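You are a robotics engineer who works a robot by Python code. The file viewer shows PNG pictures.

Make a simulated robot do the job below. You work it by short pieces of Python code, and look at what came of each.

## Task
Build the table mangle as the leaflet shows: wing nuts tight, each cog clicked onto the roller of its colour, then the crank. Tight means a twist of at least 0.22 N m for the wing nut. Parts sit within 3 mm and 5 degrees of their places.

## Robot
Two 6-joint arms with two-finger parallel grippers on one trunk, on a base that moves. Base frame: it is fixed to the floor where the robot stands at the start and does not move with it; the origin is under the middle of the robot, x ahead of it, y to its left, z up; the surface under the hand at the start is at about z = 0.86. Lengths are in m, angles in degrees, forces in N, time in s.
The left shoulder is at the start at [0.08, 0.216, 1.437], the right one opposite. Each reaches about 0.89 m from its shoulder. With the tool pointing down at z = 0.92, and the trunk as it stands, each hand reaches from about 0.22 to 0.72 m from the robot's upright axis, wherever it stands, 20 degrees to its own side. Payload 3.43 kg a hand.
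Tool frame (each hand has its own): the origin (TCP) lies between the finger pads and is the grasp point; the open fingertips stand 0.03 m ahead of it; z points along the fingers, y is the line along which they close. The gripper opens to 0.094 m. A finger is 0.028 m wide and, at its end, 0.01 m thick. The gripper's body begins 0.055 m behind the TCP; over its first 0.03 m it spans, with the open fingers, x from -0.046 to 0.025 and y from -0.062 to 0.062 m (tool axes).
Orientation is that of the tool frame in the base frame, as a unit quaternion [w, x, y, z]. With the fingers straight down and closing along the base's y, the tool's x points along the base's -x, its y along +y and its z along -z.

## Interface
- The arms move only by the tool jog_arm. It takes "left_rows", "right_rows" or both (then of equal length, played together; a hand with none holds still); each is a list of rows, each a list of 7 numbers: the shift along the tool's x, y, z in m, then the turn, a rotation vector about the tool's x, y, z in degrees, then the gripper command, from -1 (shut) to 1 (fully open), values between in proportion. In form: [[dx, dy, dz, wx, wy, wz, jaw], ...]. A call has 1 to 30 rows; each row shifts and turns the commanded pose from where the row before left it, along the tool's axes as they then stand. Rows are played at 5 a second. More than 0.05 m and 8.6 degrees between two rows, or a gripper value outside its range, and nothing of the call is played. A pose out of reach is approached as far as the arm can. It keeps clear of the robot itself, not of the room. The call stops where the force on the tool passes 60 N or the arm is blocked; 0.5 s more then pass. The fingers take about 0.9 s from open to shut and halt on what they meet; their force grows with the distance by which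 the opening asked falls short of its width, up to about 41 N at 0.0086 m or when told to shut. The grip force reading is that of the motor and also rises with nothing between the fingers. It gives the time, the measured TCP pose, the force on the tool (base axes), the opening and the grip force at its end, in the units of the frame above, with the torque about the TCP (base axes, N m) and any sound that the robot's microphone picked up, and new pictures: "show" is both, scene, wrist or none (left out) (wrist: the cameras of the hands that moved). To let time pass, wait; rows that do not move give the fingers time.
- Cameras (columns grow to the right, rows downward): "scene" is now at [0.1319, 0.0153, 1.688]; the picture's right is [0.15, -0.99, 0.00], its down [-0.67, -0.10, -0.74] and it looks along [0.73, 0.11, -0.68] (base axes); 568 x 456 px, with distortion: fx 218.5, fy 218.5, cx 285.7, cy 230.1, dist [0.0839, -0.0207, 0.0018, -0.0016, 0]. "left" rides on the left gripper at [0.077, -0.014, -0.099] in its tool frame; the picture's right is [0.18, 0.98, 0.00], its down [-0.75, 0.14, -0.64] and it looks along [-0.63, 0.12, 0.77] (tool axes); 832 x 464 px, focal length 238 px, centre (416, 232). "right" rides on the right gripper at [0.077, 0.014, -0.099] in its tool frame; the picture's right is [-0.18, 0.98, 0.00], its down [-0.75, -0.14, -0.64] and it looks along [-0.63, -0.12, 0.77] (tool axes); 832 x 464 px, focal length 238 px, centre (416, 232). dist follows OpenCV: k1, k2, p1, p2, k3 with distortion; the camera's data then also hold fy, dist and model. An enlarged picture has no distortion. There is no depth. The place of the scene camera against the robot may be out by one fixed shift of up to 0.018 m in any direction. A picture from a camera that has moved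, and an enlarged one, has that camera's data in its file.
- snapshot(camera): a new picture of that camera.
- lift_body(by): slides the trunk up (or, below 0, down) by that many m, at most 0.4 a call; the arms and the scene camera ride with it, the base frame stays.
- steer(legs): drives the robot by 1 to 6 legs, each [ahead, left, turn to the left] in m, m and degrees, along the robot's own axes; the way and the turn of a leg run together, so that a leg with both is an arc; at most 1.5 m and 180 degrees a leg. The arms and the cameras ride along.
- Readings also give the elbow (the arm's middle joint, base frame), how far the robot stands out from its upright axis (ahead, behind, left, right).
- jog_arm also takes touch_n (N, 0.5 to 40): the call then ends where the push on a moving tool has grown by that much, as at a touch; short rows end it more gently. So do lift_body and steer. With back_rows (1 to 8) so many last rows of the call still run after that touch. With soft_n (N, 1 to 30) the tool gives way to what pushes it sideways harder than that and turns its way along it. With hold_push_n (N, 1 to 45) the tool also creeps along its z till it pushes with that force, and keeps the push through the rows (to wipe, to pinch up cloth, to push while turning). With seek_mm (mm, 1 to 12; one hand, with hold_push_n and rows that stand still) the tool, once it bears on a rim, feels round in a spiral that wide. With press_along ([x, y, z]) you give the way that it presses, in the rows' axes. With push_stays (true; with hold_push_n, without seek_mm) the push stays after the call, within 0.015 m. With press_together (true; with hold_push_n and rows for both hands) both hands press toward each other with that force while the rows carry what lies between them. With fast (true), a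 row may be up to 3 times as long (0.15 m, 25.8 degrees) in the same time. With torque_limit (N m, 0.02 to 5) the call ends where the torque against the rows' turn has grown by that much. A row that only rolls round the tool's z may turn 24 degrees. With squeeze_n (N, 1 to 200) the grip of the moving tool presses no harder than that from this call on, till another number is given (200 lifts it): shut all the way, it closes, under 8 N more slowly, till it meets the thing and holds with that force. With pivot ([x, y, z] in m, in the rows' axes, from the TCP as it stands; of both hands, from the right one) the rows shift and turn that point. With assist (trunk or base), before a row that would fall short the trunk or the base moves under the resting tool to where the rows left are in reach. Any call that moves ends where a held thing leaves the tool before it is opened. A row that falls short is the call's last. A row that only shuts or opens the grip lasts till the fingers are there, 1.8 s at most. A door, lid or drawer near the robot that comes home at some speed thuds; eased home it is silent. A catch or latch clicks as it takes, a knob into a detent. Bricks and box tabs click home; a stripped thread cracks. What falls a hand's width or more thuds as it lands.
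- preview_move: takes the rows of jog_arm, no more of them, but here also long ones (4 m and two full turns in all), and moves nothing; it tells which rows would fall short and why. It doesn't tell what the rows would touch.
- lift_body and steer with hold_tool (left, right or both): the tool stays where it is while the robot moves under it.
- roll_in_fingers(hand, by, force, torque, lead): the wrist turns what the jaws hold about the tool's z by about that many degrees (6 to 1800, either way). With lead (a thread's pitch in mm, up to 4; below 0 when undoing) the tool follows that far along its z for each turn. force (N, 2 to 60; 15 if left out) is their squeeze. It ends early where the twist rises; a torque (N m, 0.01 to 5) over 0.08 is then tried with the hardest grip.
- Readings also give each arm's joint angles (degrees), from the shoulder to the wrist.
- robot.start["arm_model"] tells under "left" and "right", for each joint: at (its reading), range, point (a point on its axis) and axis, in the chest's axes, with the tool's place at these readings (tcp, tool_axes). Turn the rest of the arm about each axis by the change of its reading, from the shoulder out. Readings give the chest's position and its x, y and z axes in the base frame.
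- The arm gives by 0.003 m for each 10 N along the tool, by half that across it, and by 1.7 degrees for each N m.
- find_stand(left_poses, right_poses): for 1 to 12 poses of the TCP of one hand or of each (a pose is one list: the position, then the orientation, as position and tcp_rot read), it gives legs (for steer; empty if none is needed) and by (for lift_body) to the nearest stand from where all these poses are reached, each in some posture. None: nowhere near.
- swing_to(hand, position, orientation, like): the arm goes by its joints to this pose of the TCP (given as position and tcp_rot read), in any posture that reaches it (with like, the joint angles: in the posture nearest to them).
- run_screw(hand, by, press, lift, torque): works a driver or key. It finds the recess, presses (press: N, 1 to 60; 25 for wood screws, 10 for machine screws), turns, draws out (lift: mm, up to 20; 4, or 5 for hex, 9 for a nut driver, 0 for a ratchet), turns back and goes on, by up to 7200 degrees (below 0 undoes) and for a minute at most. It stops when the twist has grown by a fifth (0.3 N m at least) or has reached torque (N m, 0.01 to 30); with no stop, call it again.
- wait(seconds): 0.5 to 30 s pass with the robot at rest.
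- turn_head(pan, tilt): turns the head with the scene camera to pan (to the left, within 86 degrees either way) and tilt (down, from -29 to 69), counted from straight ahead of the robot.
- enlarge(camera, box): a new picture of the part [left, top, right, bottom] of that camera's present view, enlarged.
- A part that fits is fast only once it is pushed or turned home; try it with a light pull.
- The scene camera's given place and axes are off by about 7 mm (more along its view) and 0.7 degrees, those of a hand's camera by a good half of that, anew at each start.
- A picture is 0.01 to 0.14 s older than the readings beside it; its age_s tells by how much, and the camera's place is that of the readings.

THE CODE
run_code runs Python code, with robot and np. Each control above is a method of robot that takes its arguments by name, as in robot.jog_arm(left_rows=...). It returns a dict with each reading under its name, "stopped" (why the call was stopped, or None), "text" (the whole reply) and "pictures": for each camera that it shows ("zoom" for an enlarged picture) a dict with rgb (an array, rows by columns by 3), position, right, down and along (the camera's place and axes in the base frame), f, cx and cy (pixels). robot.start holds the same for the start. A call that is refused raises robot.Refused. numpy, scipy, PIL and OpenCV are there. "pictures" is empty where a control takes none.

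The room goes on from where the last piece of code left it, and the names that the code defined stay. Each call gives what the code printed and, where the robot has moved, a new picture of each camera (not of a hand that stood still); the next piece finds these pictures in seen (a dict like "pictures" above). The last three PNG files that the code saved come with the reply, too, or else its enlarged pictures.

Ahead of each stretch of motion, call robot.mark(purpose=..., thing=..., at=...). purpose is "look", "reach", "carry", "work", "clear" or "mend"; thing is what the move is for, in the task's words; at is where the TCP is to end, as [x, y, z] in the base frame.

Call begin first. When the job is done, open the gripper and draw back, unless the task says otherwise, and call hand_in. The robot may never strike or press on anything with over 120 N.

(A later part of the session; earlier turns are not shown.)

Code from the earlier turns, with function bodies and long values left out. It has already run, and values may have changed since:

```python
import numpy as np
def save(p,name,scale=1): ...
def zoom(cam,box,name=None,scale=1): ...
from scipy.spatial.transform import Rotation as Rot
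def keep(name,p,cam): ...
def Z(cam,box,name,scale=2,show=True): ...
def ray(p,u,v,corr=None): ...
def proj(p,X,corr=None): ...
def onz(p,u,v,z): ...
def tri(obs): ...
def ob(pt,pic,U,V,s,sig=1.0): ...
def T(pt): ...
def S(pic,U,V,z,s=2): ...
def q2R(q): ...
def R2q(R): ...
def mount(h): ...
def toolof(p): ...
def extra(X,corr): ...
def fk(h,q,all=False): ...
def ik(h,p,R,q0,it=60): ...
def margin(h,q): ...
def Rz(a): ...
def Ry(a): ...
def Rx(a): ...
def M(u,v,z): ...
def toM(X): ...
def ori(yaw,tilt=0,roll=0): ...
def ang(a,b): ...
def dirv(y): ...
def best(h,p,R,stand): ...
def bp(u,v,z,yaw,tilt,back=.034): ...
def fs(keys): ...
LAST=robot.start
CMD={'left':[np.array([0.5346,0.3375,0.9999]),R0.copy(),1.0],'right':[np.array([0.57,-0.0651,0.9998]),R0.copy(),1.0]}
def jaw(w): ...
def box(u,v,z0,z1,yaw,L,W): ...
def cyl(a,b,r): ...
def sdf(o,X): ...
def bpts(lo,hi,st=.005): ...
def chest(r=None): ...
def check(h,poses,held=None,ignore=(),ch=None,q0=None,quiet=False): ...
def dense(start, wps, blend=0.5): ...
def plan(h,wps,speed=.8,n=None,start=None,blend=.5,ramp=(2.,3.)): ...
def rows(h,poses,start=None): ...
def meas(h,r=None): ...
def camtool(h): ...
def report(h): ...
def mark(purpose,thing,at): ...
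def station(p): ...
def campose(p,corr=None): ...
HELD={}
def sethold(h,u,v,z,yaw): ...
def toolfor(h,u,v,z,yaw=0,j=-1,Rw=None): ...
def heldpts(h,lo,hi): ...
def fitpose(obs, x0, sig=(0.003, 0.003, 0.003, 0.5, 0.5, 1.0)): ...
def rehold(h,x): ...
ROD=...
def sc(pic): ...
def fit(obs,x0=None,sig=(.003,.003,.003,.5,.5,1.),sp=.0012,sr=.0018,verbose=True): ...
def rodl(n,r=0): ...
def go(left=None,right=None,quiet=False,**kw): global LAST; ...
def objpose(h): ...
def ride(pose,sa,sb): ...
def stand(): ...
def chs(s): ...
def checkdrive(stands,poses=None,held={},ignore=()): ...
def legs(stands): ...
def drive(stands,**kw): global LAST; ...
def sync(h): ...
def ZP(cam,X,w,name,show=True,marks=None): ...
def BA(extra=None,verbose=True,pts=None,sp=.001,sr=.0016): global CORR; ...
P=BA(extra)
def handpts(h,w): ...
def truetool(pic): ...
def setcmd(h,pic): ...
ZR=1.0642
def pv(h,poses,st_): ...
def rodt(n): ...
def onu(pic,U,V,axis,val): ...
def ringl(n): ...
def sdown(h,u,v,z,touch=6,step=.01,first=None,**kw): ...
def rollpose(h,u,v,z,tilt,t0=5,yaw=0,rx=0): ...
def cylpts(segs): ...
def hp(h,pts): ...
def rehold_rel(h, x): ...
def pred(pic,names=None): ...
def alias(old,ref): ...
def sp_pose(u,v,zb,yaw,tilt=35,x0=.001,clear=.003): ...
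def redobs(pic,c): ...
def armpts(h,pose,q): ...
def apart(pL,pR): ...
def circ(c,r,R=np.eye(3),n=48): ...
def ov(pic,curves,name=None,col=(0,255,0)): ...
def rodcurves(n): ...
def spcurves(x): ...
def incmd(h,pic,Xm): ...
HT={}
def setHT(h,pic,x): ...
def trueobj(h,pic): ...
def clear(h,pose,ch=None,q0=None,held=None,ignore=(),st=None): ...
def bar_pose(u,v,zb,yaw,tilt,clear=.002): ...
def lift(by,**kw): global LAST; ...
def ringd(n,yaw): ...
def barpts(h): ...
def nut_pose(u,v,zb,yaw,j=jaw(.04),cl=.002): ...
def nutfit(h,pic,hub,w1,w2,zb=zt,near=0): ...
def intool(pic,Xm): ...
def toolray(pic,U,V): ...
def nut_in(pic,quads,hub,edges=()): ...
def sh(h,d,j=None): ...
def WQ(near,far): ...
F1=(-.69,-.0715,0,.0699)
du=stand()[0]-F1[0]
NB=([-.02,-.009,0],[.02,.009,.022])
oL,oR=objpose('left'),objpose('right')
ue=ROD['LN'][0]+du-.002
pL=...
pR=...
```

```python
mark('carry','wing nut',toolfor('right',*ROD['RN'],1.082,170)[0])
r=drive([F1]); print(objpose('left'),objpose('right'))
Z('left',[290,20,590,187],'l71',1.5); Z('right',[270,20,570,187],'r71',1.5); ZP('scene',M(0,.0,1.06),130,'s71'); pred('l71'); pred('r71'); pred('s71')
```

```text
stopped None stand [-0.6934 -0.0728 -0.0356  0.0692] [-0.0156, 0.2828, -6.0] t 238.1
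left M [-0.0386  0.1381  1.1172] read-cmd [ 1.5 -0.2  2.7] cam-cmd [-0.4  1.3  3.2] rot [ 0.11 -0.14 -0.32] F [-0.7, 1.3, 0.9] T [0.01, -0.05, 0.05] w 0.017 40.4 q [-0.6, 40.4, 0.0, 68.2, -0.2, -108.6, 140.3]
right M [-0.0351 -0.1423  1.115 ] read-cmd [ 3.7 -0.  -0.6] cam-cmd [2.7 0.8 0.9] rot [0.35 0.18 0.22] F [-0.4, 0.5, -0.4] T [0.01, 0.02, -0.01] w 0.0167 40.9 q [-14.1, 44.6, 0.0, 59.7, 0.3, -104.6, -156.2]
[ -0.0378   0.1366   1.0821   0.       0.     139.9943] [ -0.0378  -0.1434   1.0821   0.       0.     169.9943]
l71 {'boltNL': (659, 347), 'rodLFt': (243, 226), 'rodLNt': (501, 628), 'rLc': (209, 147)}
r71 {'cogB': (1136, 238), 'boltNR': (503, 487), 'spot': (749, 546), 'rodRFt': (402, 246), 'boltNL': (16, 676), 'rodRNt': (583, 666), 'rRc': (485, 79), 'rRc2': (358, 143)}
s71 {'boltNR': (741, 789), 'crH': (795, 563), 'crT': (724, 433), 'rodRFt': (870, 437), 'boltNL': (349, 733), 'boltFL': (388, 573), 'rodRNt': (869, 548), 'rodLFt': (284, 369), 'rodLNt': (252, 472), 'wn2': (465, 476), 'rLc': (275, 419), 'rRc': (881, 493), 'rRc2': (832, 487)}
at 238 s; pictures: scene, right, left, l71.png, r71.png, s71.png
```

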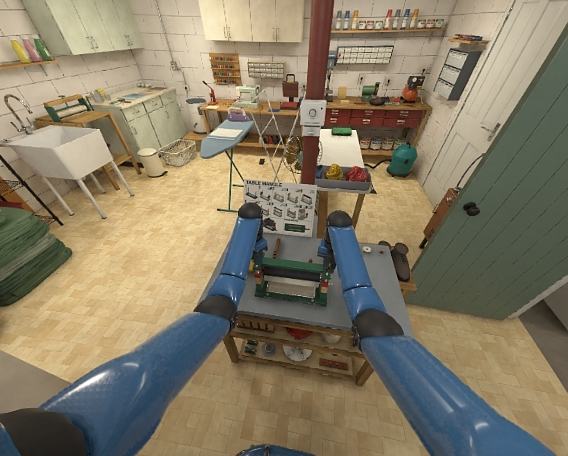

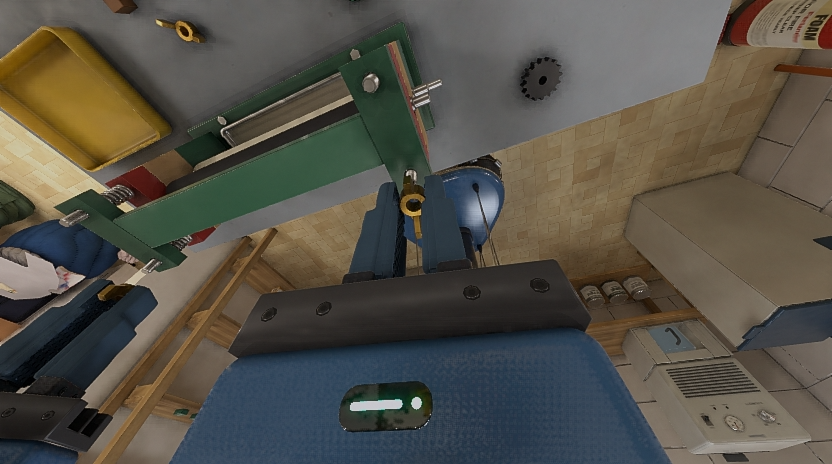

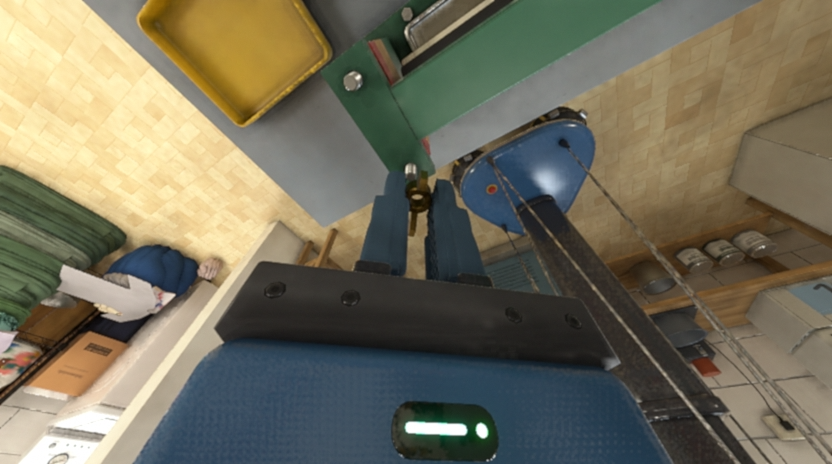

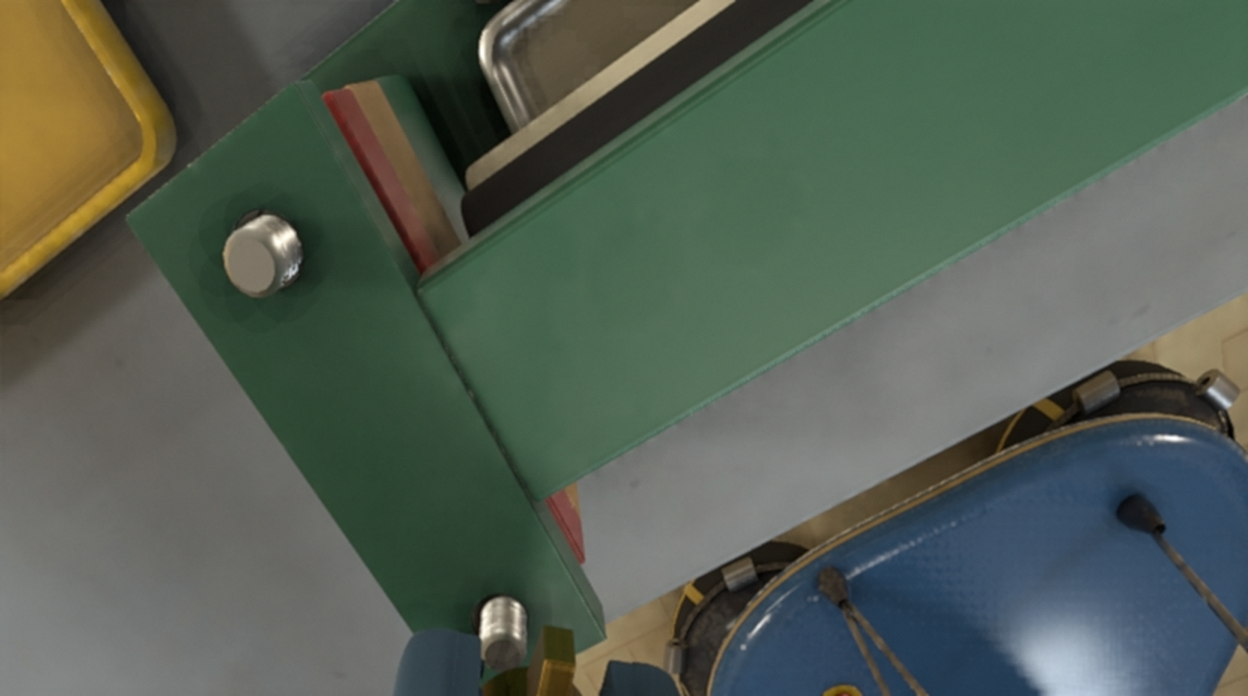

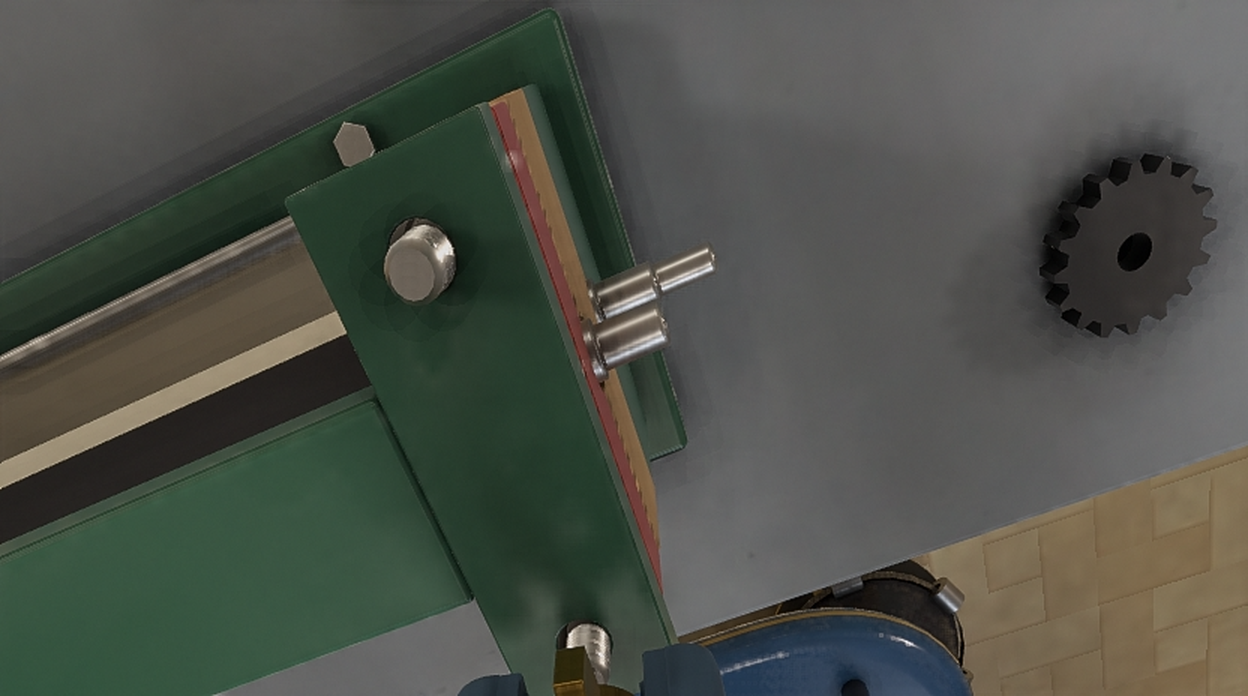

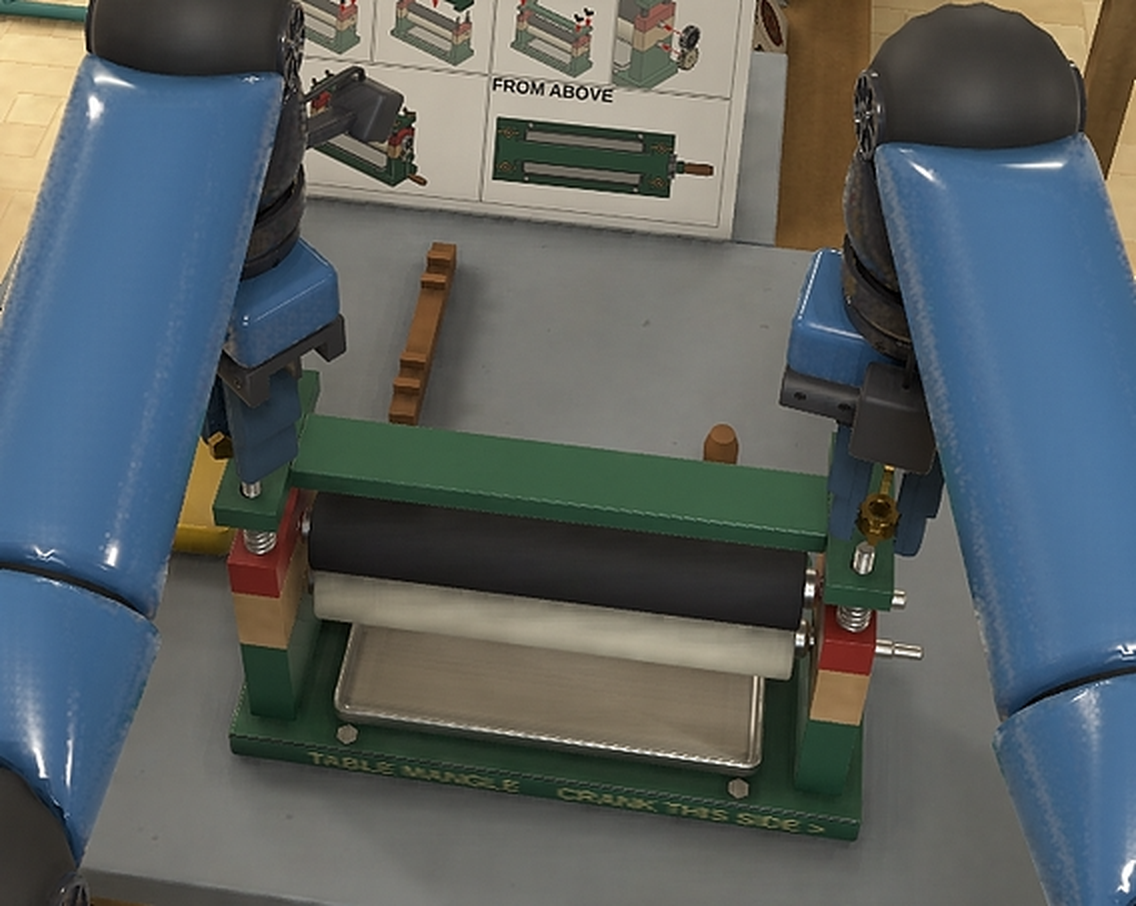

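```python
Z('left',[370,150,470,206],'l71b',1.5); Z('right',[362,150,462,206],'r71b',1.5); Z('left',[340,0,560,122],'l71c',1.5); pred('l71c')
```

```text
l71c {'boltNL': (616, 586), 'boltFL': (378, 39), 'rodLFt': (47, 421), 'rLc': (2, 314)}
at 238 s; pictures: l71b.png, r71b.png, l71c.png
```

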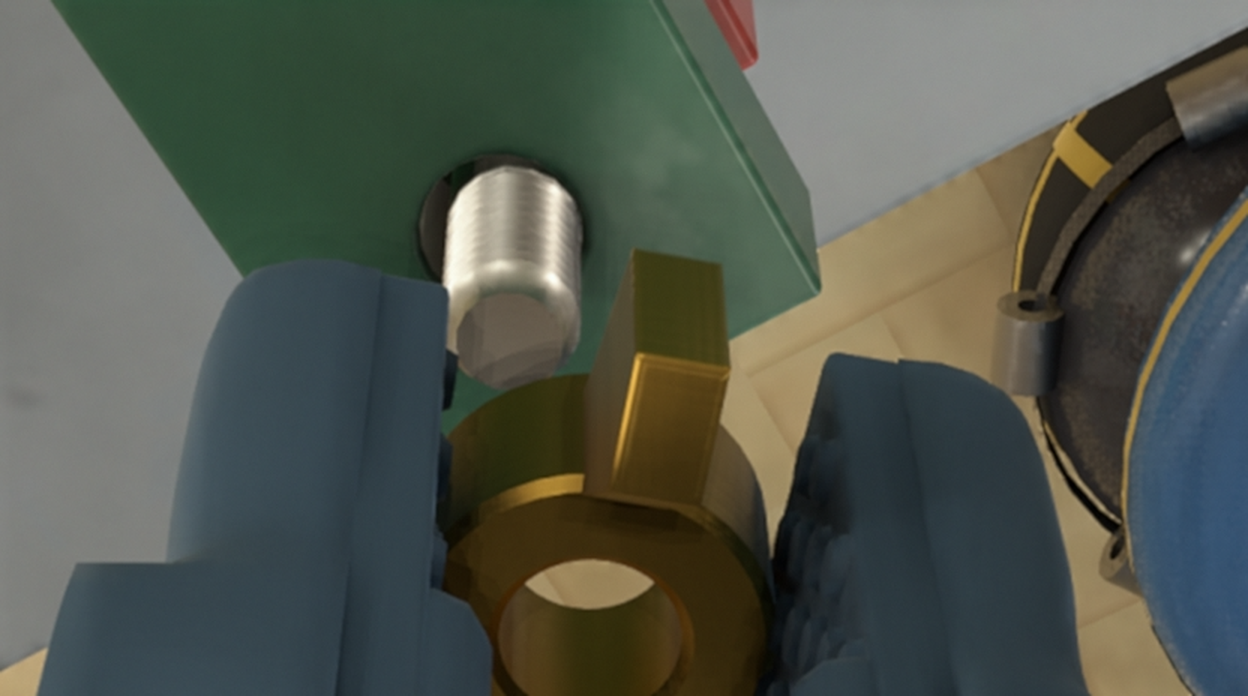

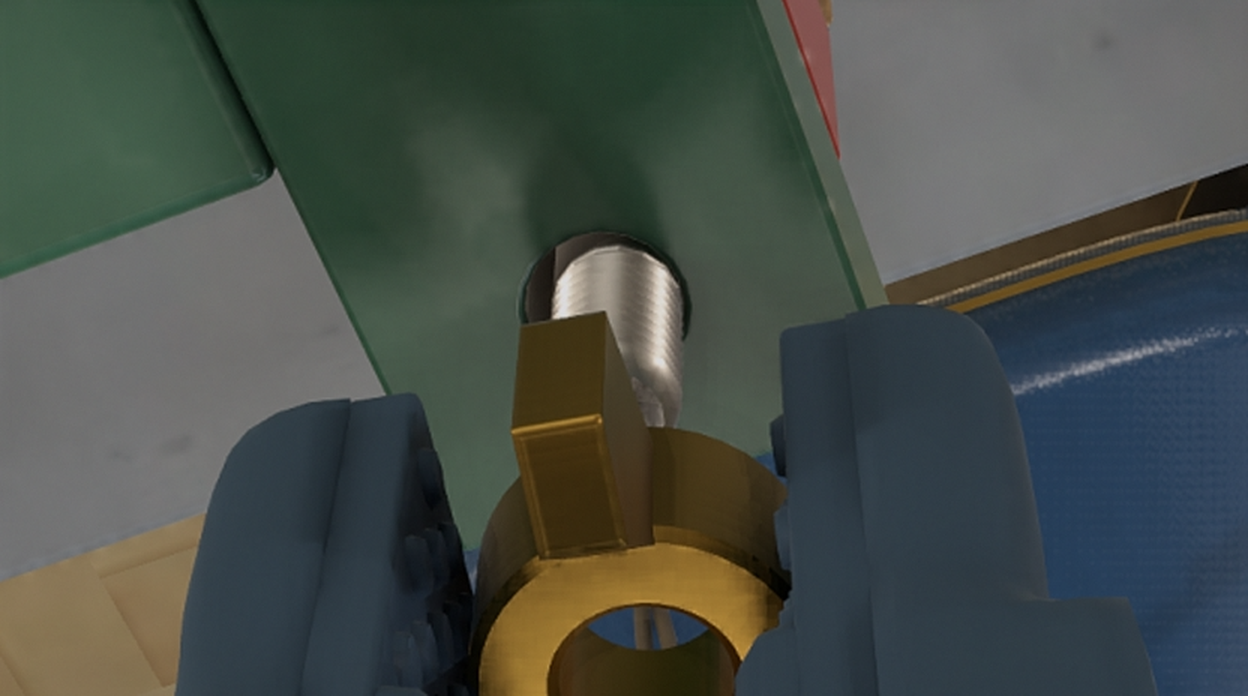

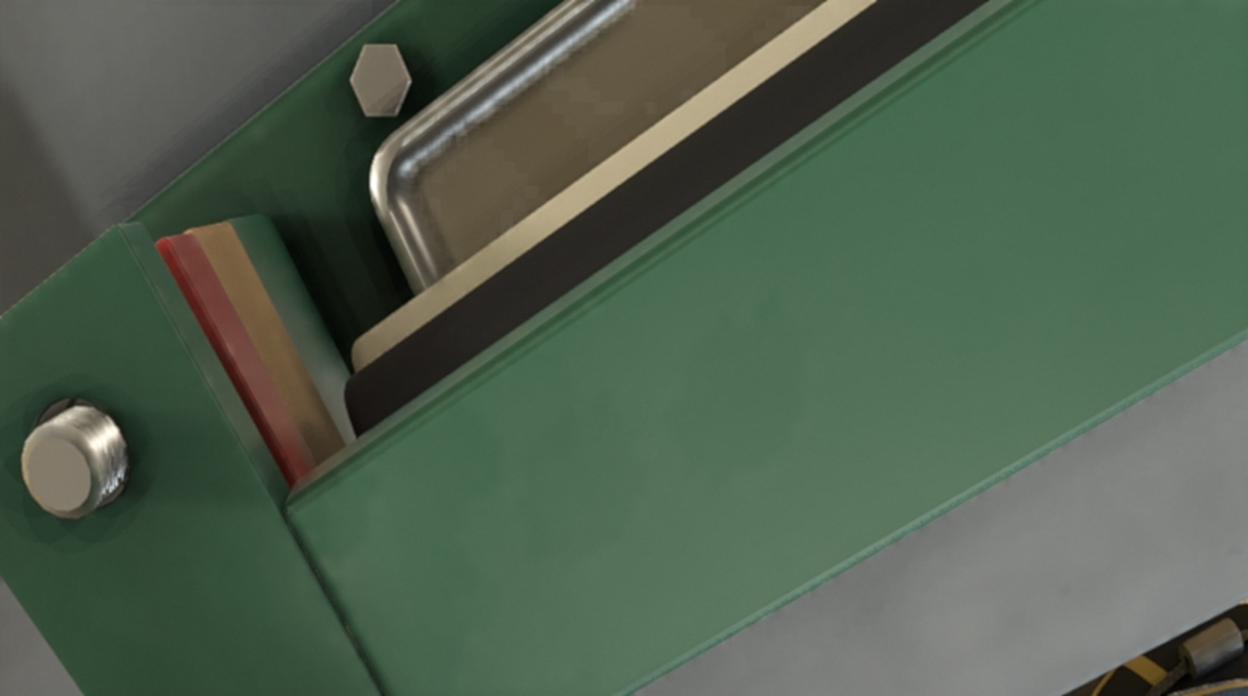

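```python
fit([('P',rodt('LF'),'l71c',57,473,.15),('P',rodt('LN'),'l71b',512,340,.15),('P','boltFL','l71c',380,80,.5),('P',rodt('LF'),'l71',249,267,.2)],sp=.005,sr=.004)
fit([('P',rodt('RF'),'r71',410,272,.15),('L',rodl('RN',.0039),'r71b',553,310,.15),('L',rodl('RN',.0039),'r71b',684,330,.15),('P','cogB','r71',1134,252,.6),('P',[.0503,-.1,.8835],'r71',354,143,.6),('P',rodt('RN'),'r71b',613,410,.5)],sp=.005,sr=.004)
xL=trueobj('left','l71'); xR=trueobj('right','r71'); print(xL,xR)
print(onu('l71',127,217,2,1.0505),onu('l71b',818,291,2,1.0505),onu('r71',286,199,2,1.0505),onu('r71',478,105,2,1.0505))
```

```text
pose [0. 0. 0. 0. 0. 0.] sd [3. 3. 3.] [0.5 0.5 1. ]
 res [-0.6 -0.5  0.3 -0.2  0.3 -0.5  0.5  1. ]
  left [ 3.3 -2.   0.1] [-0.13 -0.16 -0.12]
pose [0. 0. 0. 0. 0. 0.] sd [3. 3. 3.] [0.5 0.5 1. ]
 res [-0.4  0.6  0.1  0.8 -0.6 -0.2  0.2 -0.4 -0.1 -0.5]
  right [ 2.5 -0.7 -0.1] [-0.04 -0.15 -0.11]
[ -0.0343   0.1361   1.0852  -0.2039   0.2191 139.5542] [ -0.0324  -0.1424   1.0827  -0.2832  -0.1164 170.1013]
[0.0445 0.1552 1.0505] [-0.0447  0.1263  1.0505] [ 0.0444 -0.1246  1.0505] [ 0.0445 -0.1539  1.0505]
at 238 s; pictures: none, as the robot has not moved
```

```python
rehold('left',xL); rehold('right',xR)
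pL=plan('left',[toolfor('left',*ROD['LN'],ZR+.011,158),toolfor('left',*ROD['LN'],ZR+.004,165)],n=6)
pR=plan('right',[toolfor('right',*ROD['RN'],ZR+.011,176),toolfor('right',*ROD['RN'],ZR+.004,179)],n=6)
mark('carry','wing nut',pR[-1][0])
r=go(left=pL,right=pR)
Z('left',[250,50,550,217],'l72',1.5); Z('right',[270,50,570,217],'r72',1.5); ZP('scene',M(0,.0,1.06),100,'s72'); pred('l72'); pred('r72'); pred('s72')
```

```text
left M [-0.0334  0.1378  1.0991] read-cmd [ 1.9 -1.2  0.6] cam-cmd [ 2.6 -1.7  2.1] rot [ 0.16  0.25 -0.21] F [-0.5, 0.0, -0.2] T [-0.01, -0.04, -0.02] w 0.017 40.1 q [-0.5, 40.2, 0.0, 65.6, 0.0, -106.2, 165.7]
right M [-0.0317 -0.1417  1.0984] read-cmd [ 6.4  0.5 -2.5] cam-cmd [ 5.8 -0.8 -1.2] rot [ 0.33  0.41 -0.03] F [-0.4, -0.2, -0.1] T [0.01, -0.01, -0.01] w 0.0167 41.0 q [-14.3, 44.2, 0.0, 58.0, 0.1, -102.4, -164.6]
t 240.5 chest [-0.0156, 0.2821, 1.5052]
l72 {'boltNL': (823, 313), 'rodLFt': (628, 68), 'rodLNt': (681, 577)}
r72 {'cogB': (1140, 228), 'boltNR': (486, 373), 'spot': (726, 466), 'rodRFt': (469, 143), 'rodRNt': (589, 607), 'rRc2': (410, 9)}
s72 {'boltNR': (792, 888), 'crH': (863, 593), 'crT': (771, 425), 'rodRFt': (961, 432), 'boltNL': (283, 816), 'boltFL': (334, 607), 'rodRNt': (959, 576), 'rodLFt': (198, 343), 'rodLNt': (157, 477), 'wn2': (434, 481), 'rLc': (186, 408), 'rRc': (974, 504), 'rRc2': (911, 497)}
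at 241 s; pictures: scene, right, left, l72.png, r72.png, s72.png
```

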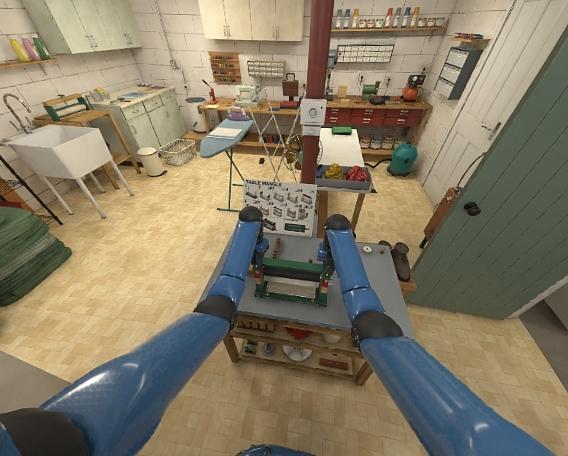

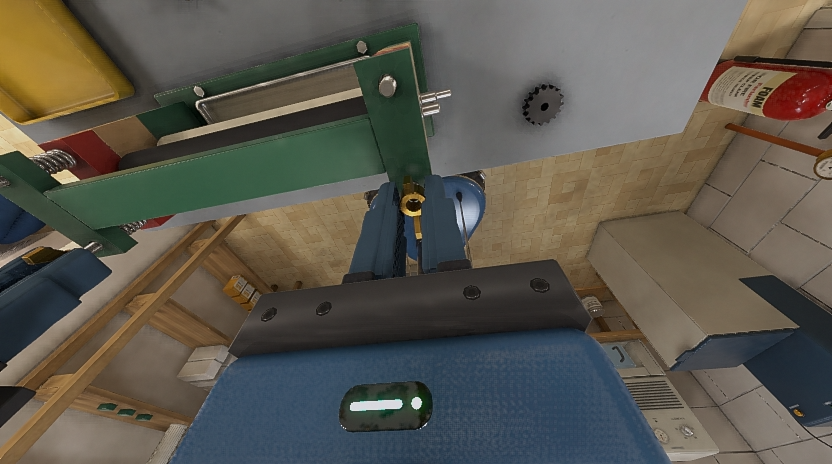

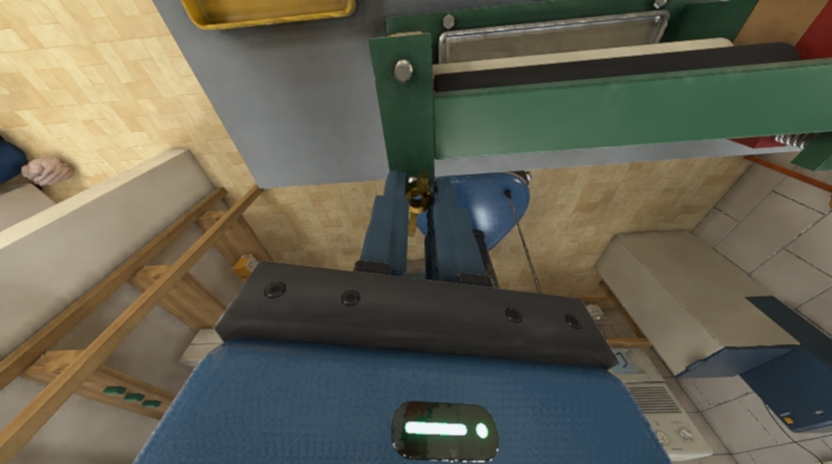

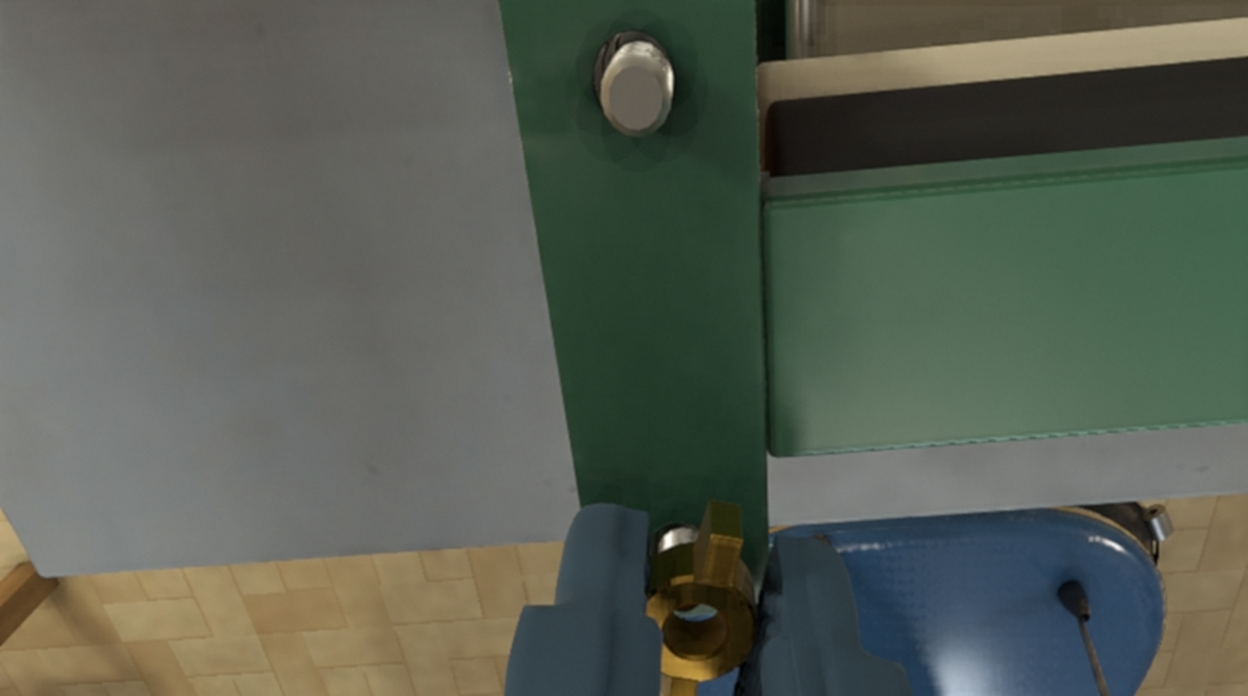

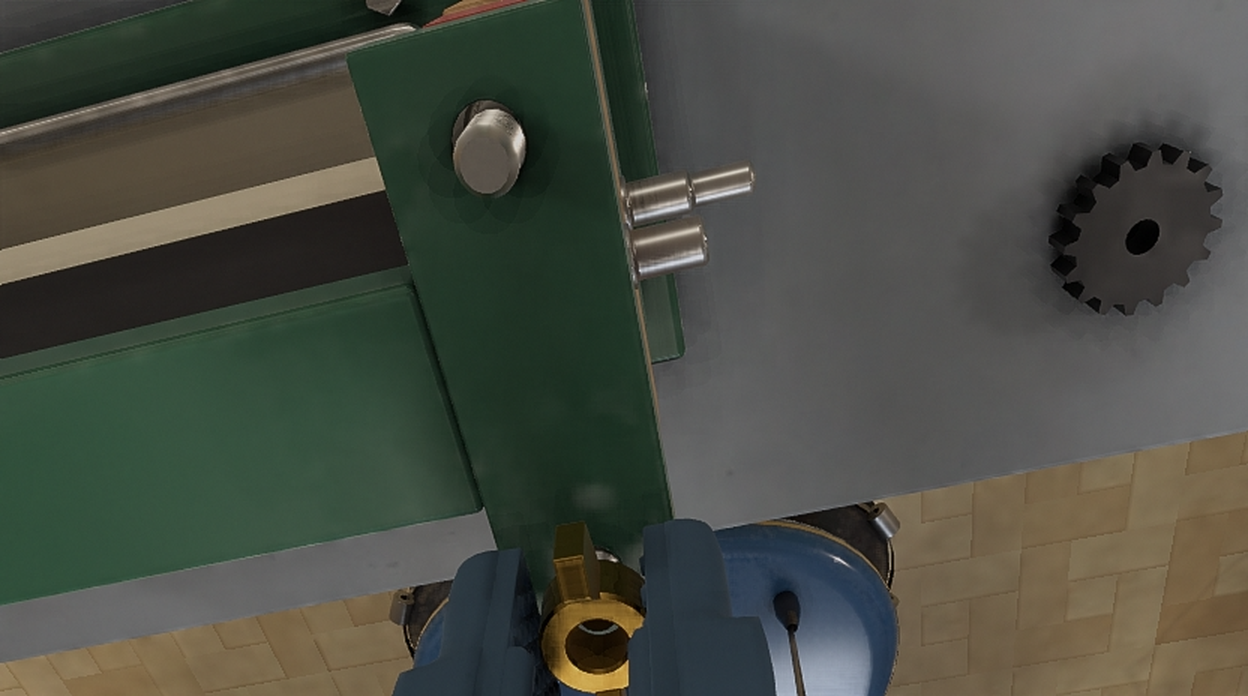

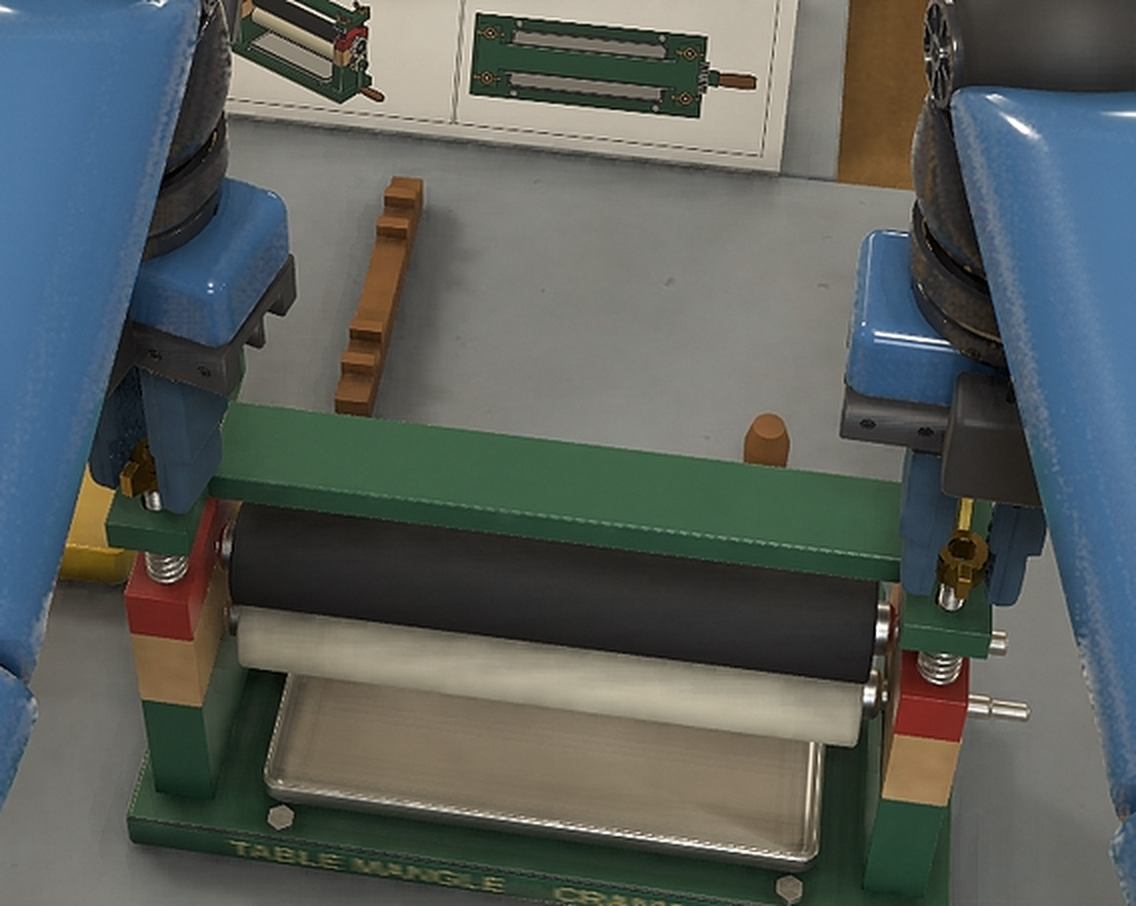

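```python
Z('left',[360,0,700,190],'l72b',1.5); Z('right',[130,0,470,190],'r72b',1.5); pred('l72b'); pred('r72b')
for k,pic,a in(('jLf','l71',(419,292)),('jLn','l71',(540,501)),('jRf','r71',(377,401)),('jRn','r71',(471,599)),('cRi','r71',(286,199)),('cLo','l71',(127,217))):
    P[k]=M(*onu(pic,*a,2,1.0505)); print(k,toM(P[k]))
P['boltFR']=M(*onu('r71',354,143,2,.8835)); print(toM(P['boltFR']))
```

```text
l72b {'boltNR': (931, 411), 'spot': (1013, 538), 'boltNL': (323, 459), 'boltFL': (328, 60), 'rodLFt': (152, 243), 'rodLNt': (198, 690), 'rLc': (86, 117)}
r72b {'boltNR': (942, 511), 'spot': (1153, 593), 'rodRFt': (927, 308), 'boltNL': (445, 617), 'boltFL': (239, 323), 'rRc': (1007, 153), 'rRc2': (876, 190)}
jLf [0.0169 0.1252 1.0505]
jLn [-0.0177  0.1246  1.0505]
jRf [ 0.0171 -0.1238  1.0505]
jRn [-0.0173 -0.1235  1.0505]
cRi [ 0.0444 -0.1246  1.0505]
cLo [0.0445 0.1552 1.0505]
[ 0.0502 -0.1002  0.8835]
at 241 s; pictures: l72b.png, r72b.png
```

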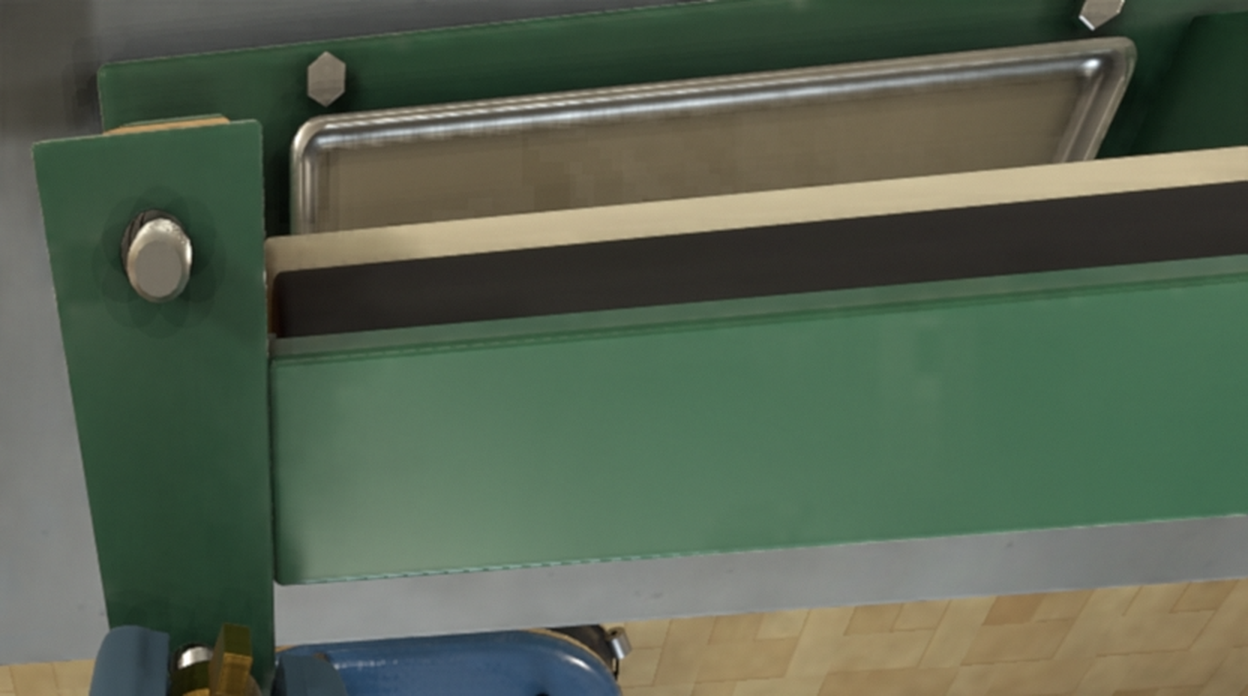

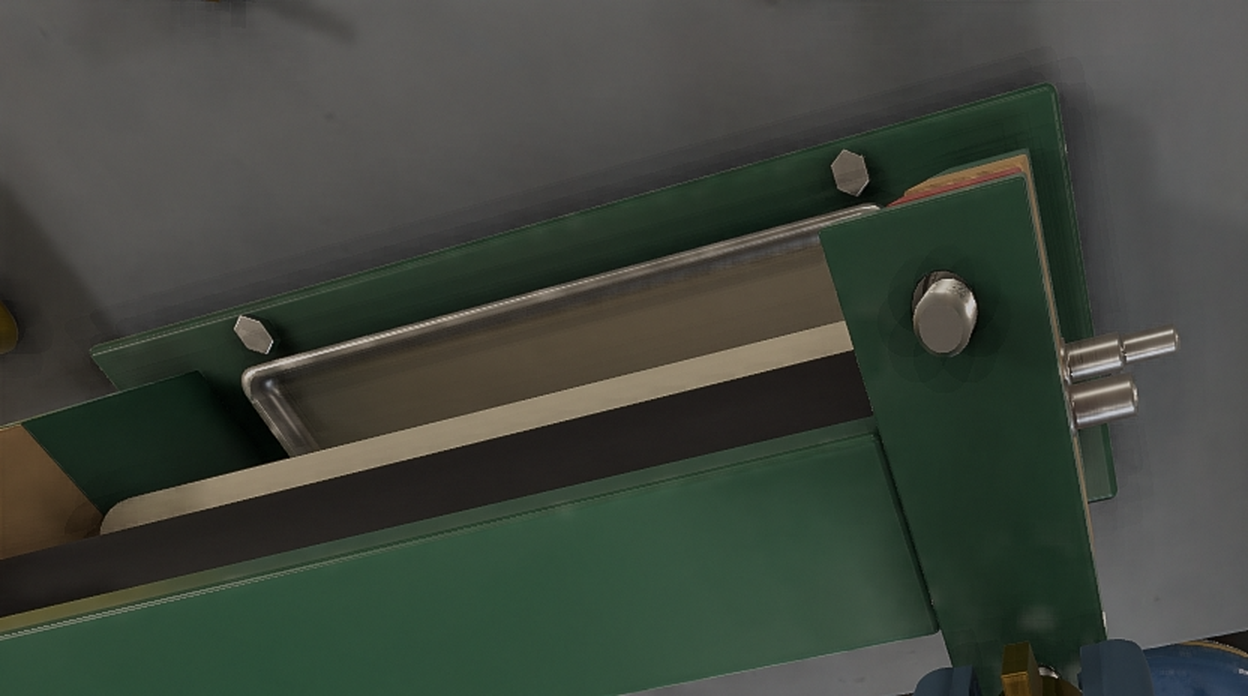

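```python
fit([('P',rodt('LF'),'l72',635,98,.15),('P',rodt('LF'),'l72b',158,269,.15),('P','boltFL','l72b',326,79,.4),('P','boltFR','l72b',1102,8,.7),('P','jLn','l72',772,455,.4),('P','jLf','l72',764,207,.4),('P','cLo','l72b',33,146,.3)],sp=.005,sr=.004)
fit([('P',rodt('RF'),'r72',484,165,.15),('P',rodt('RF'),'r72b',940,328,.15),('P','boltFL','r72b',254,334,.5),('P','boltFR','r72b',850,173,.4),('P','cogB','r72',1142,236,.6),('P','jRn','r72',481,512,.4),('P','jRf','r72',412,283,.4),('P','cRi','r72',347,56,.3)],sp=.005,sr=.004)
xL=trueobj('left','l72'); xR=trueobj('right','r72'); print(xL,xR)
Z('left',[385,160,455,200],'l72c',1.5,False); Z('right',[378,162,448,202],'r72c',1.5,False)
def nutcurves(x):
    R=Rot.from_euler('xyz',x[3:],degrees=True).as_matrix(); return [circ(x[:3]+R[:,2]*z,r,R) for z,r in((0.0005,.0086),(.0107,.0042),(0,.0035))]
ov('l72c',nutcurves(xL)+[circ([*ROD['LN'],1.0505],.004)]); ov('r72c',nutcurves(xR)+[circ([*ROD['RN'],1.0505],.004)])
```

```text
pose [0. 0. 0. 0. 0. 0.] sd [3. 3. 3.] [0.5 0.5 1. ]
 res [ 0.5 -0.2  0.9 -0.3 -0.2 -0.4 -0.5  0.5 -0.7 -0.8 -0.5 -0.  -0.3  1.9]
  left [2.7 0.2 1.3] [-0.14 -0.14  0.17]
pose [0. 0. 0. 0. 0. 0.] sd [3. 3. 3.] [0.5 0.5 1. ]
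 res [ 0.4 -0.   0.2  0.2  0.1 -0.6  0.5  0.7  0.3 -0.   0.3  0.9 -1.5 -1.4 -0.6  0.3]
  right [2.3 0.2 1.1] [ 0.04 -0.14 -0.12]
[ -0.0303   0.1376   1.0683   0.2246  -0.3303 165.3999] [ -0.0294  -0.1409   1.0674  -0.0502  -0.1915 178.7489]
at 241 s; pictures: l72c_ov.png, r72c_ov.png
```

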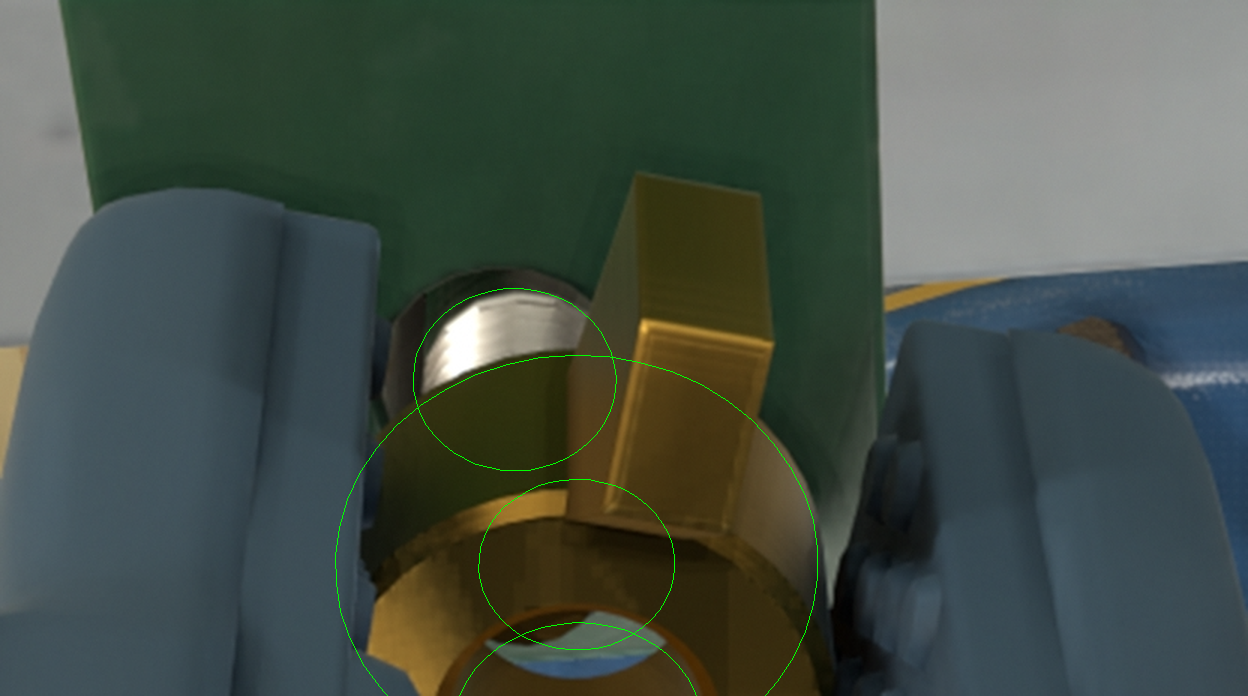

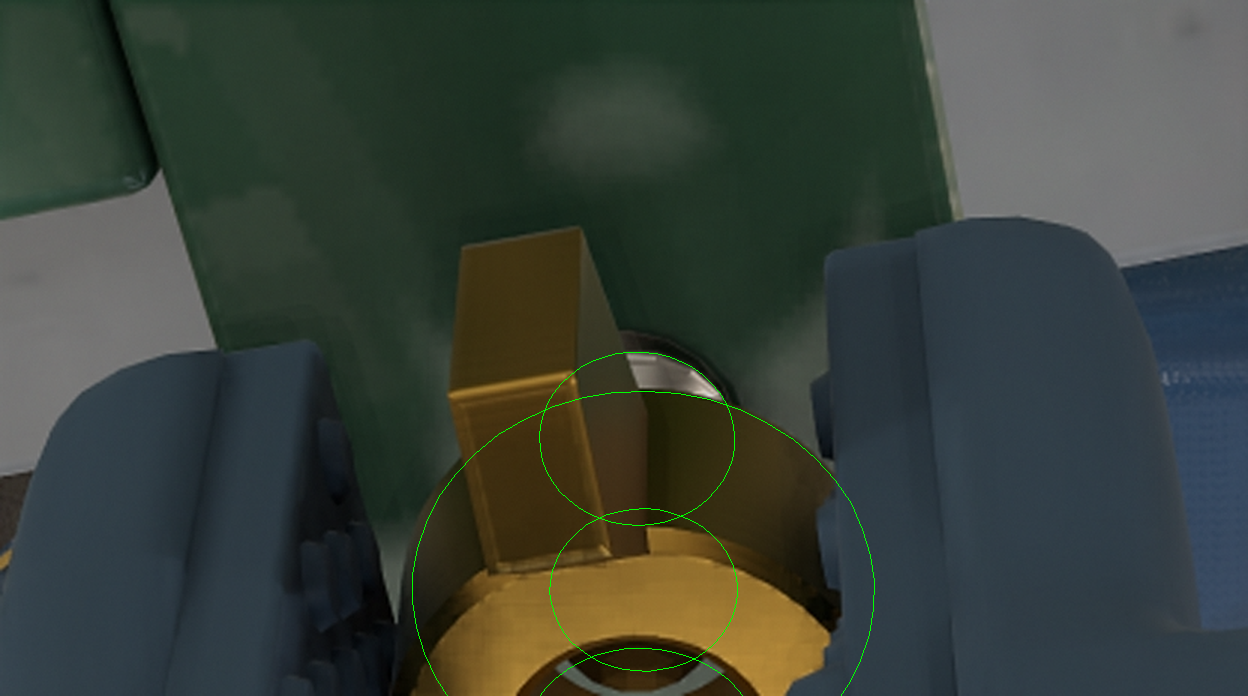

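```python
rehold('left',xL); rehold('right',xR)
pL=plan('left',[toolfor('left',*ROD['LN'],ZR+.0012,165.4)],n=3); pR=plan('right',[toolfor('right',*ROD['RN'],ZR+.0012,178.7)],n=3)
r=go(left=pL,right=pR)
Z('left',[360,0,700,190],'l73',1.5); Z('right',[290,0,630,190],'r73',1.5); pred('l73'); pred('r73')
```

```text
left M [-0.0353  0.1412  1.0945] read-cmd [ 3.4 -2.1  0.1] cam-cmd [ 3.1 -0.8  0.4] rot [ 0.01  0.05 -0.37] F [1.2, -0.2, 0.0] T [-0.04, -0.01, -0.01] w 0.017 40.2 q [-0.2, 39.4, 0.0, 66.4, 0.0, -105.7, 165.4]
right M [-0.035  -0.1398  1.0965] read-cmd [7.5 1.6 0.3] cam-cmd [ 5.8  0.1 -1. ] rot [0.39 0.51 0.01] F [0.7, -0.3, 2.5] T [-0.04, -0.01, -0.01] w 0.0167 41.2 q [-14.5, 43.6, 0.0, 58.9, 0.0, -102.7, -164.4]
t 241.5 chest [-0.0154, 0.2819, 1.5052]
l73 {'boltNR': (952, 413), 'spot': (1033, 542), 'boltNL': (335, 463), 'boltFL': (342, 59), 'rodLFt': (175, 229), 'rodLNt': (217, 695), 'rLc': (102, 108), 'jLf': (296, 335), 'jLn': (302, 572), 'cLo': (49, 99)}
r73 {'cogB': (942, 374), 'bar1': (1130, 429), 'boltNR': (358, 503), 'barc': (1102, 389), 'spot': (571, 588), 'rodRFt': (347, 279), 'rRc': (427, 127), 'rRc2': (293, 165), 'jRf': (285, 401), 'jRn': (347, 607), 'cRi': (223, 180), 'boltFR': (259, 144)}
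at 242 s; pictures: scene, left, l73.png, r73.png
```

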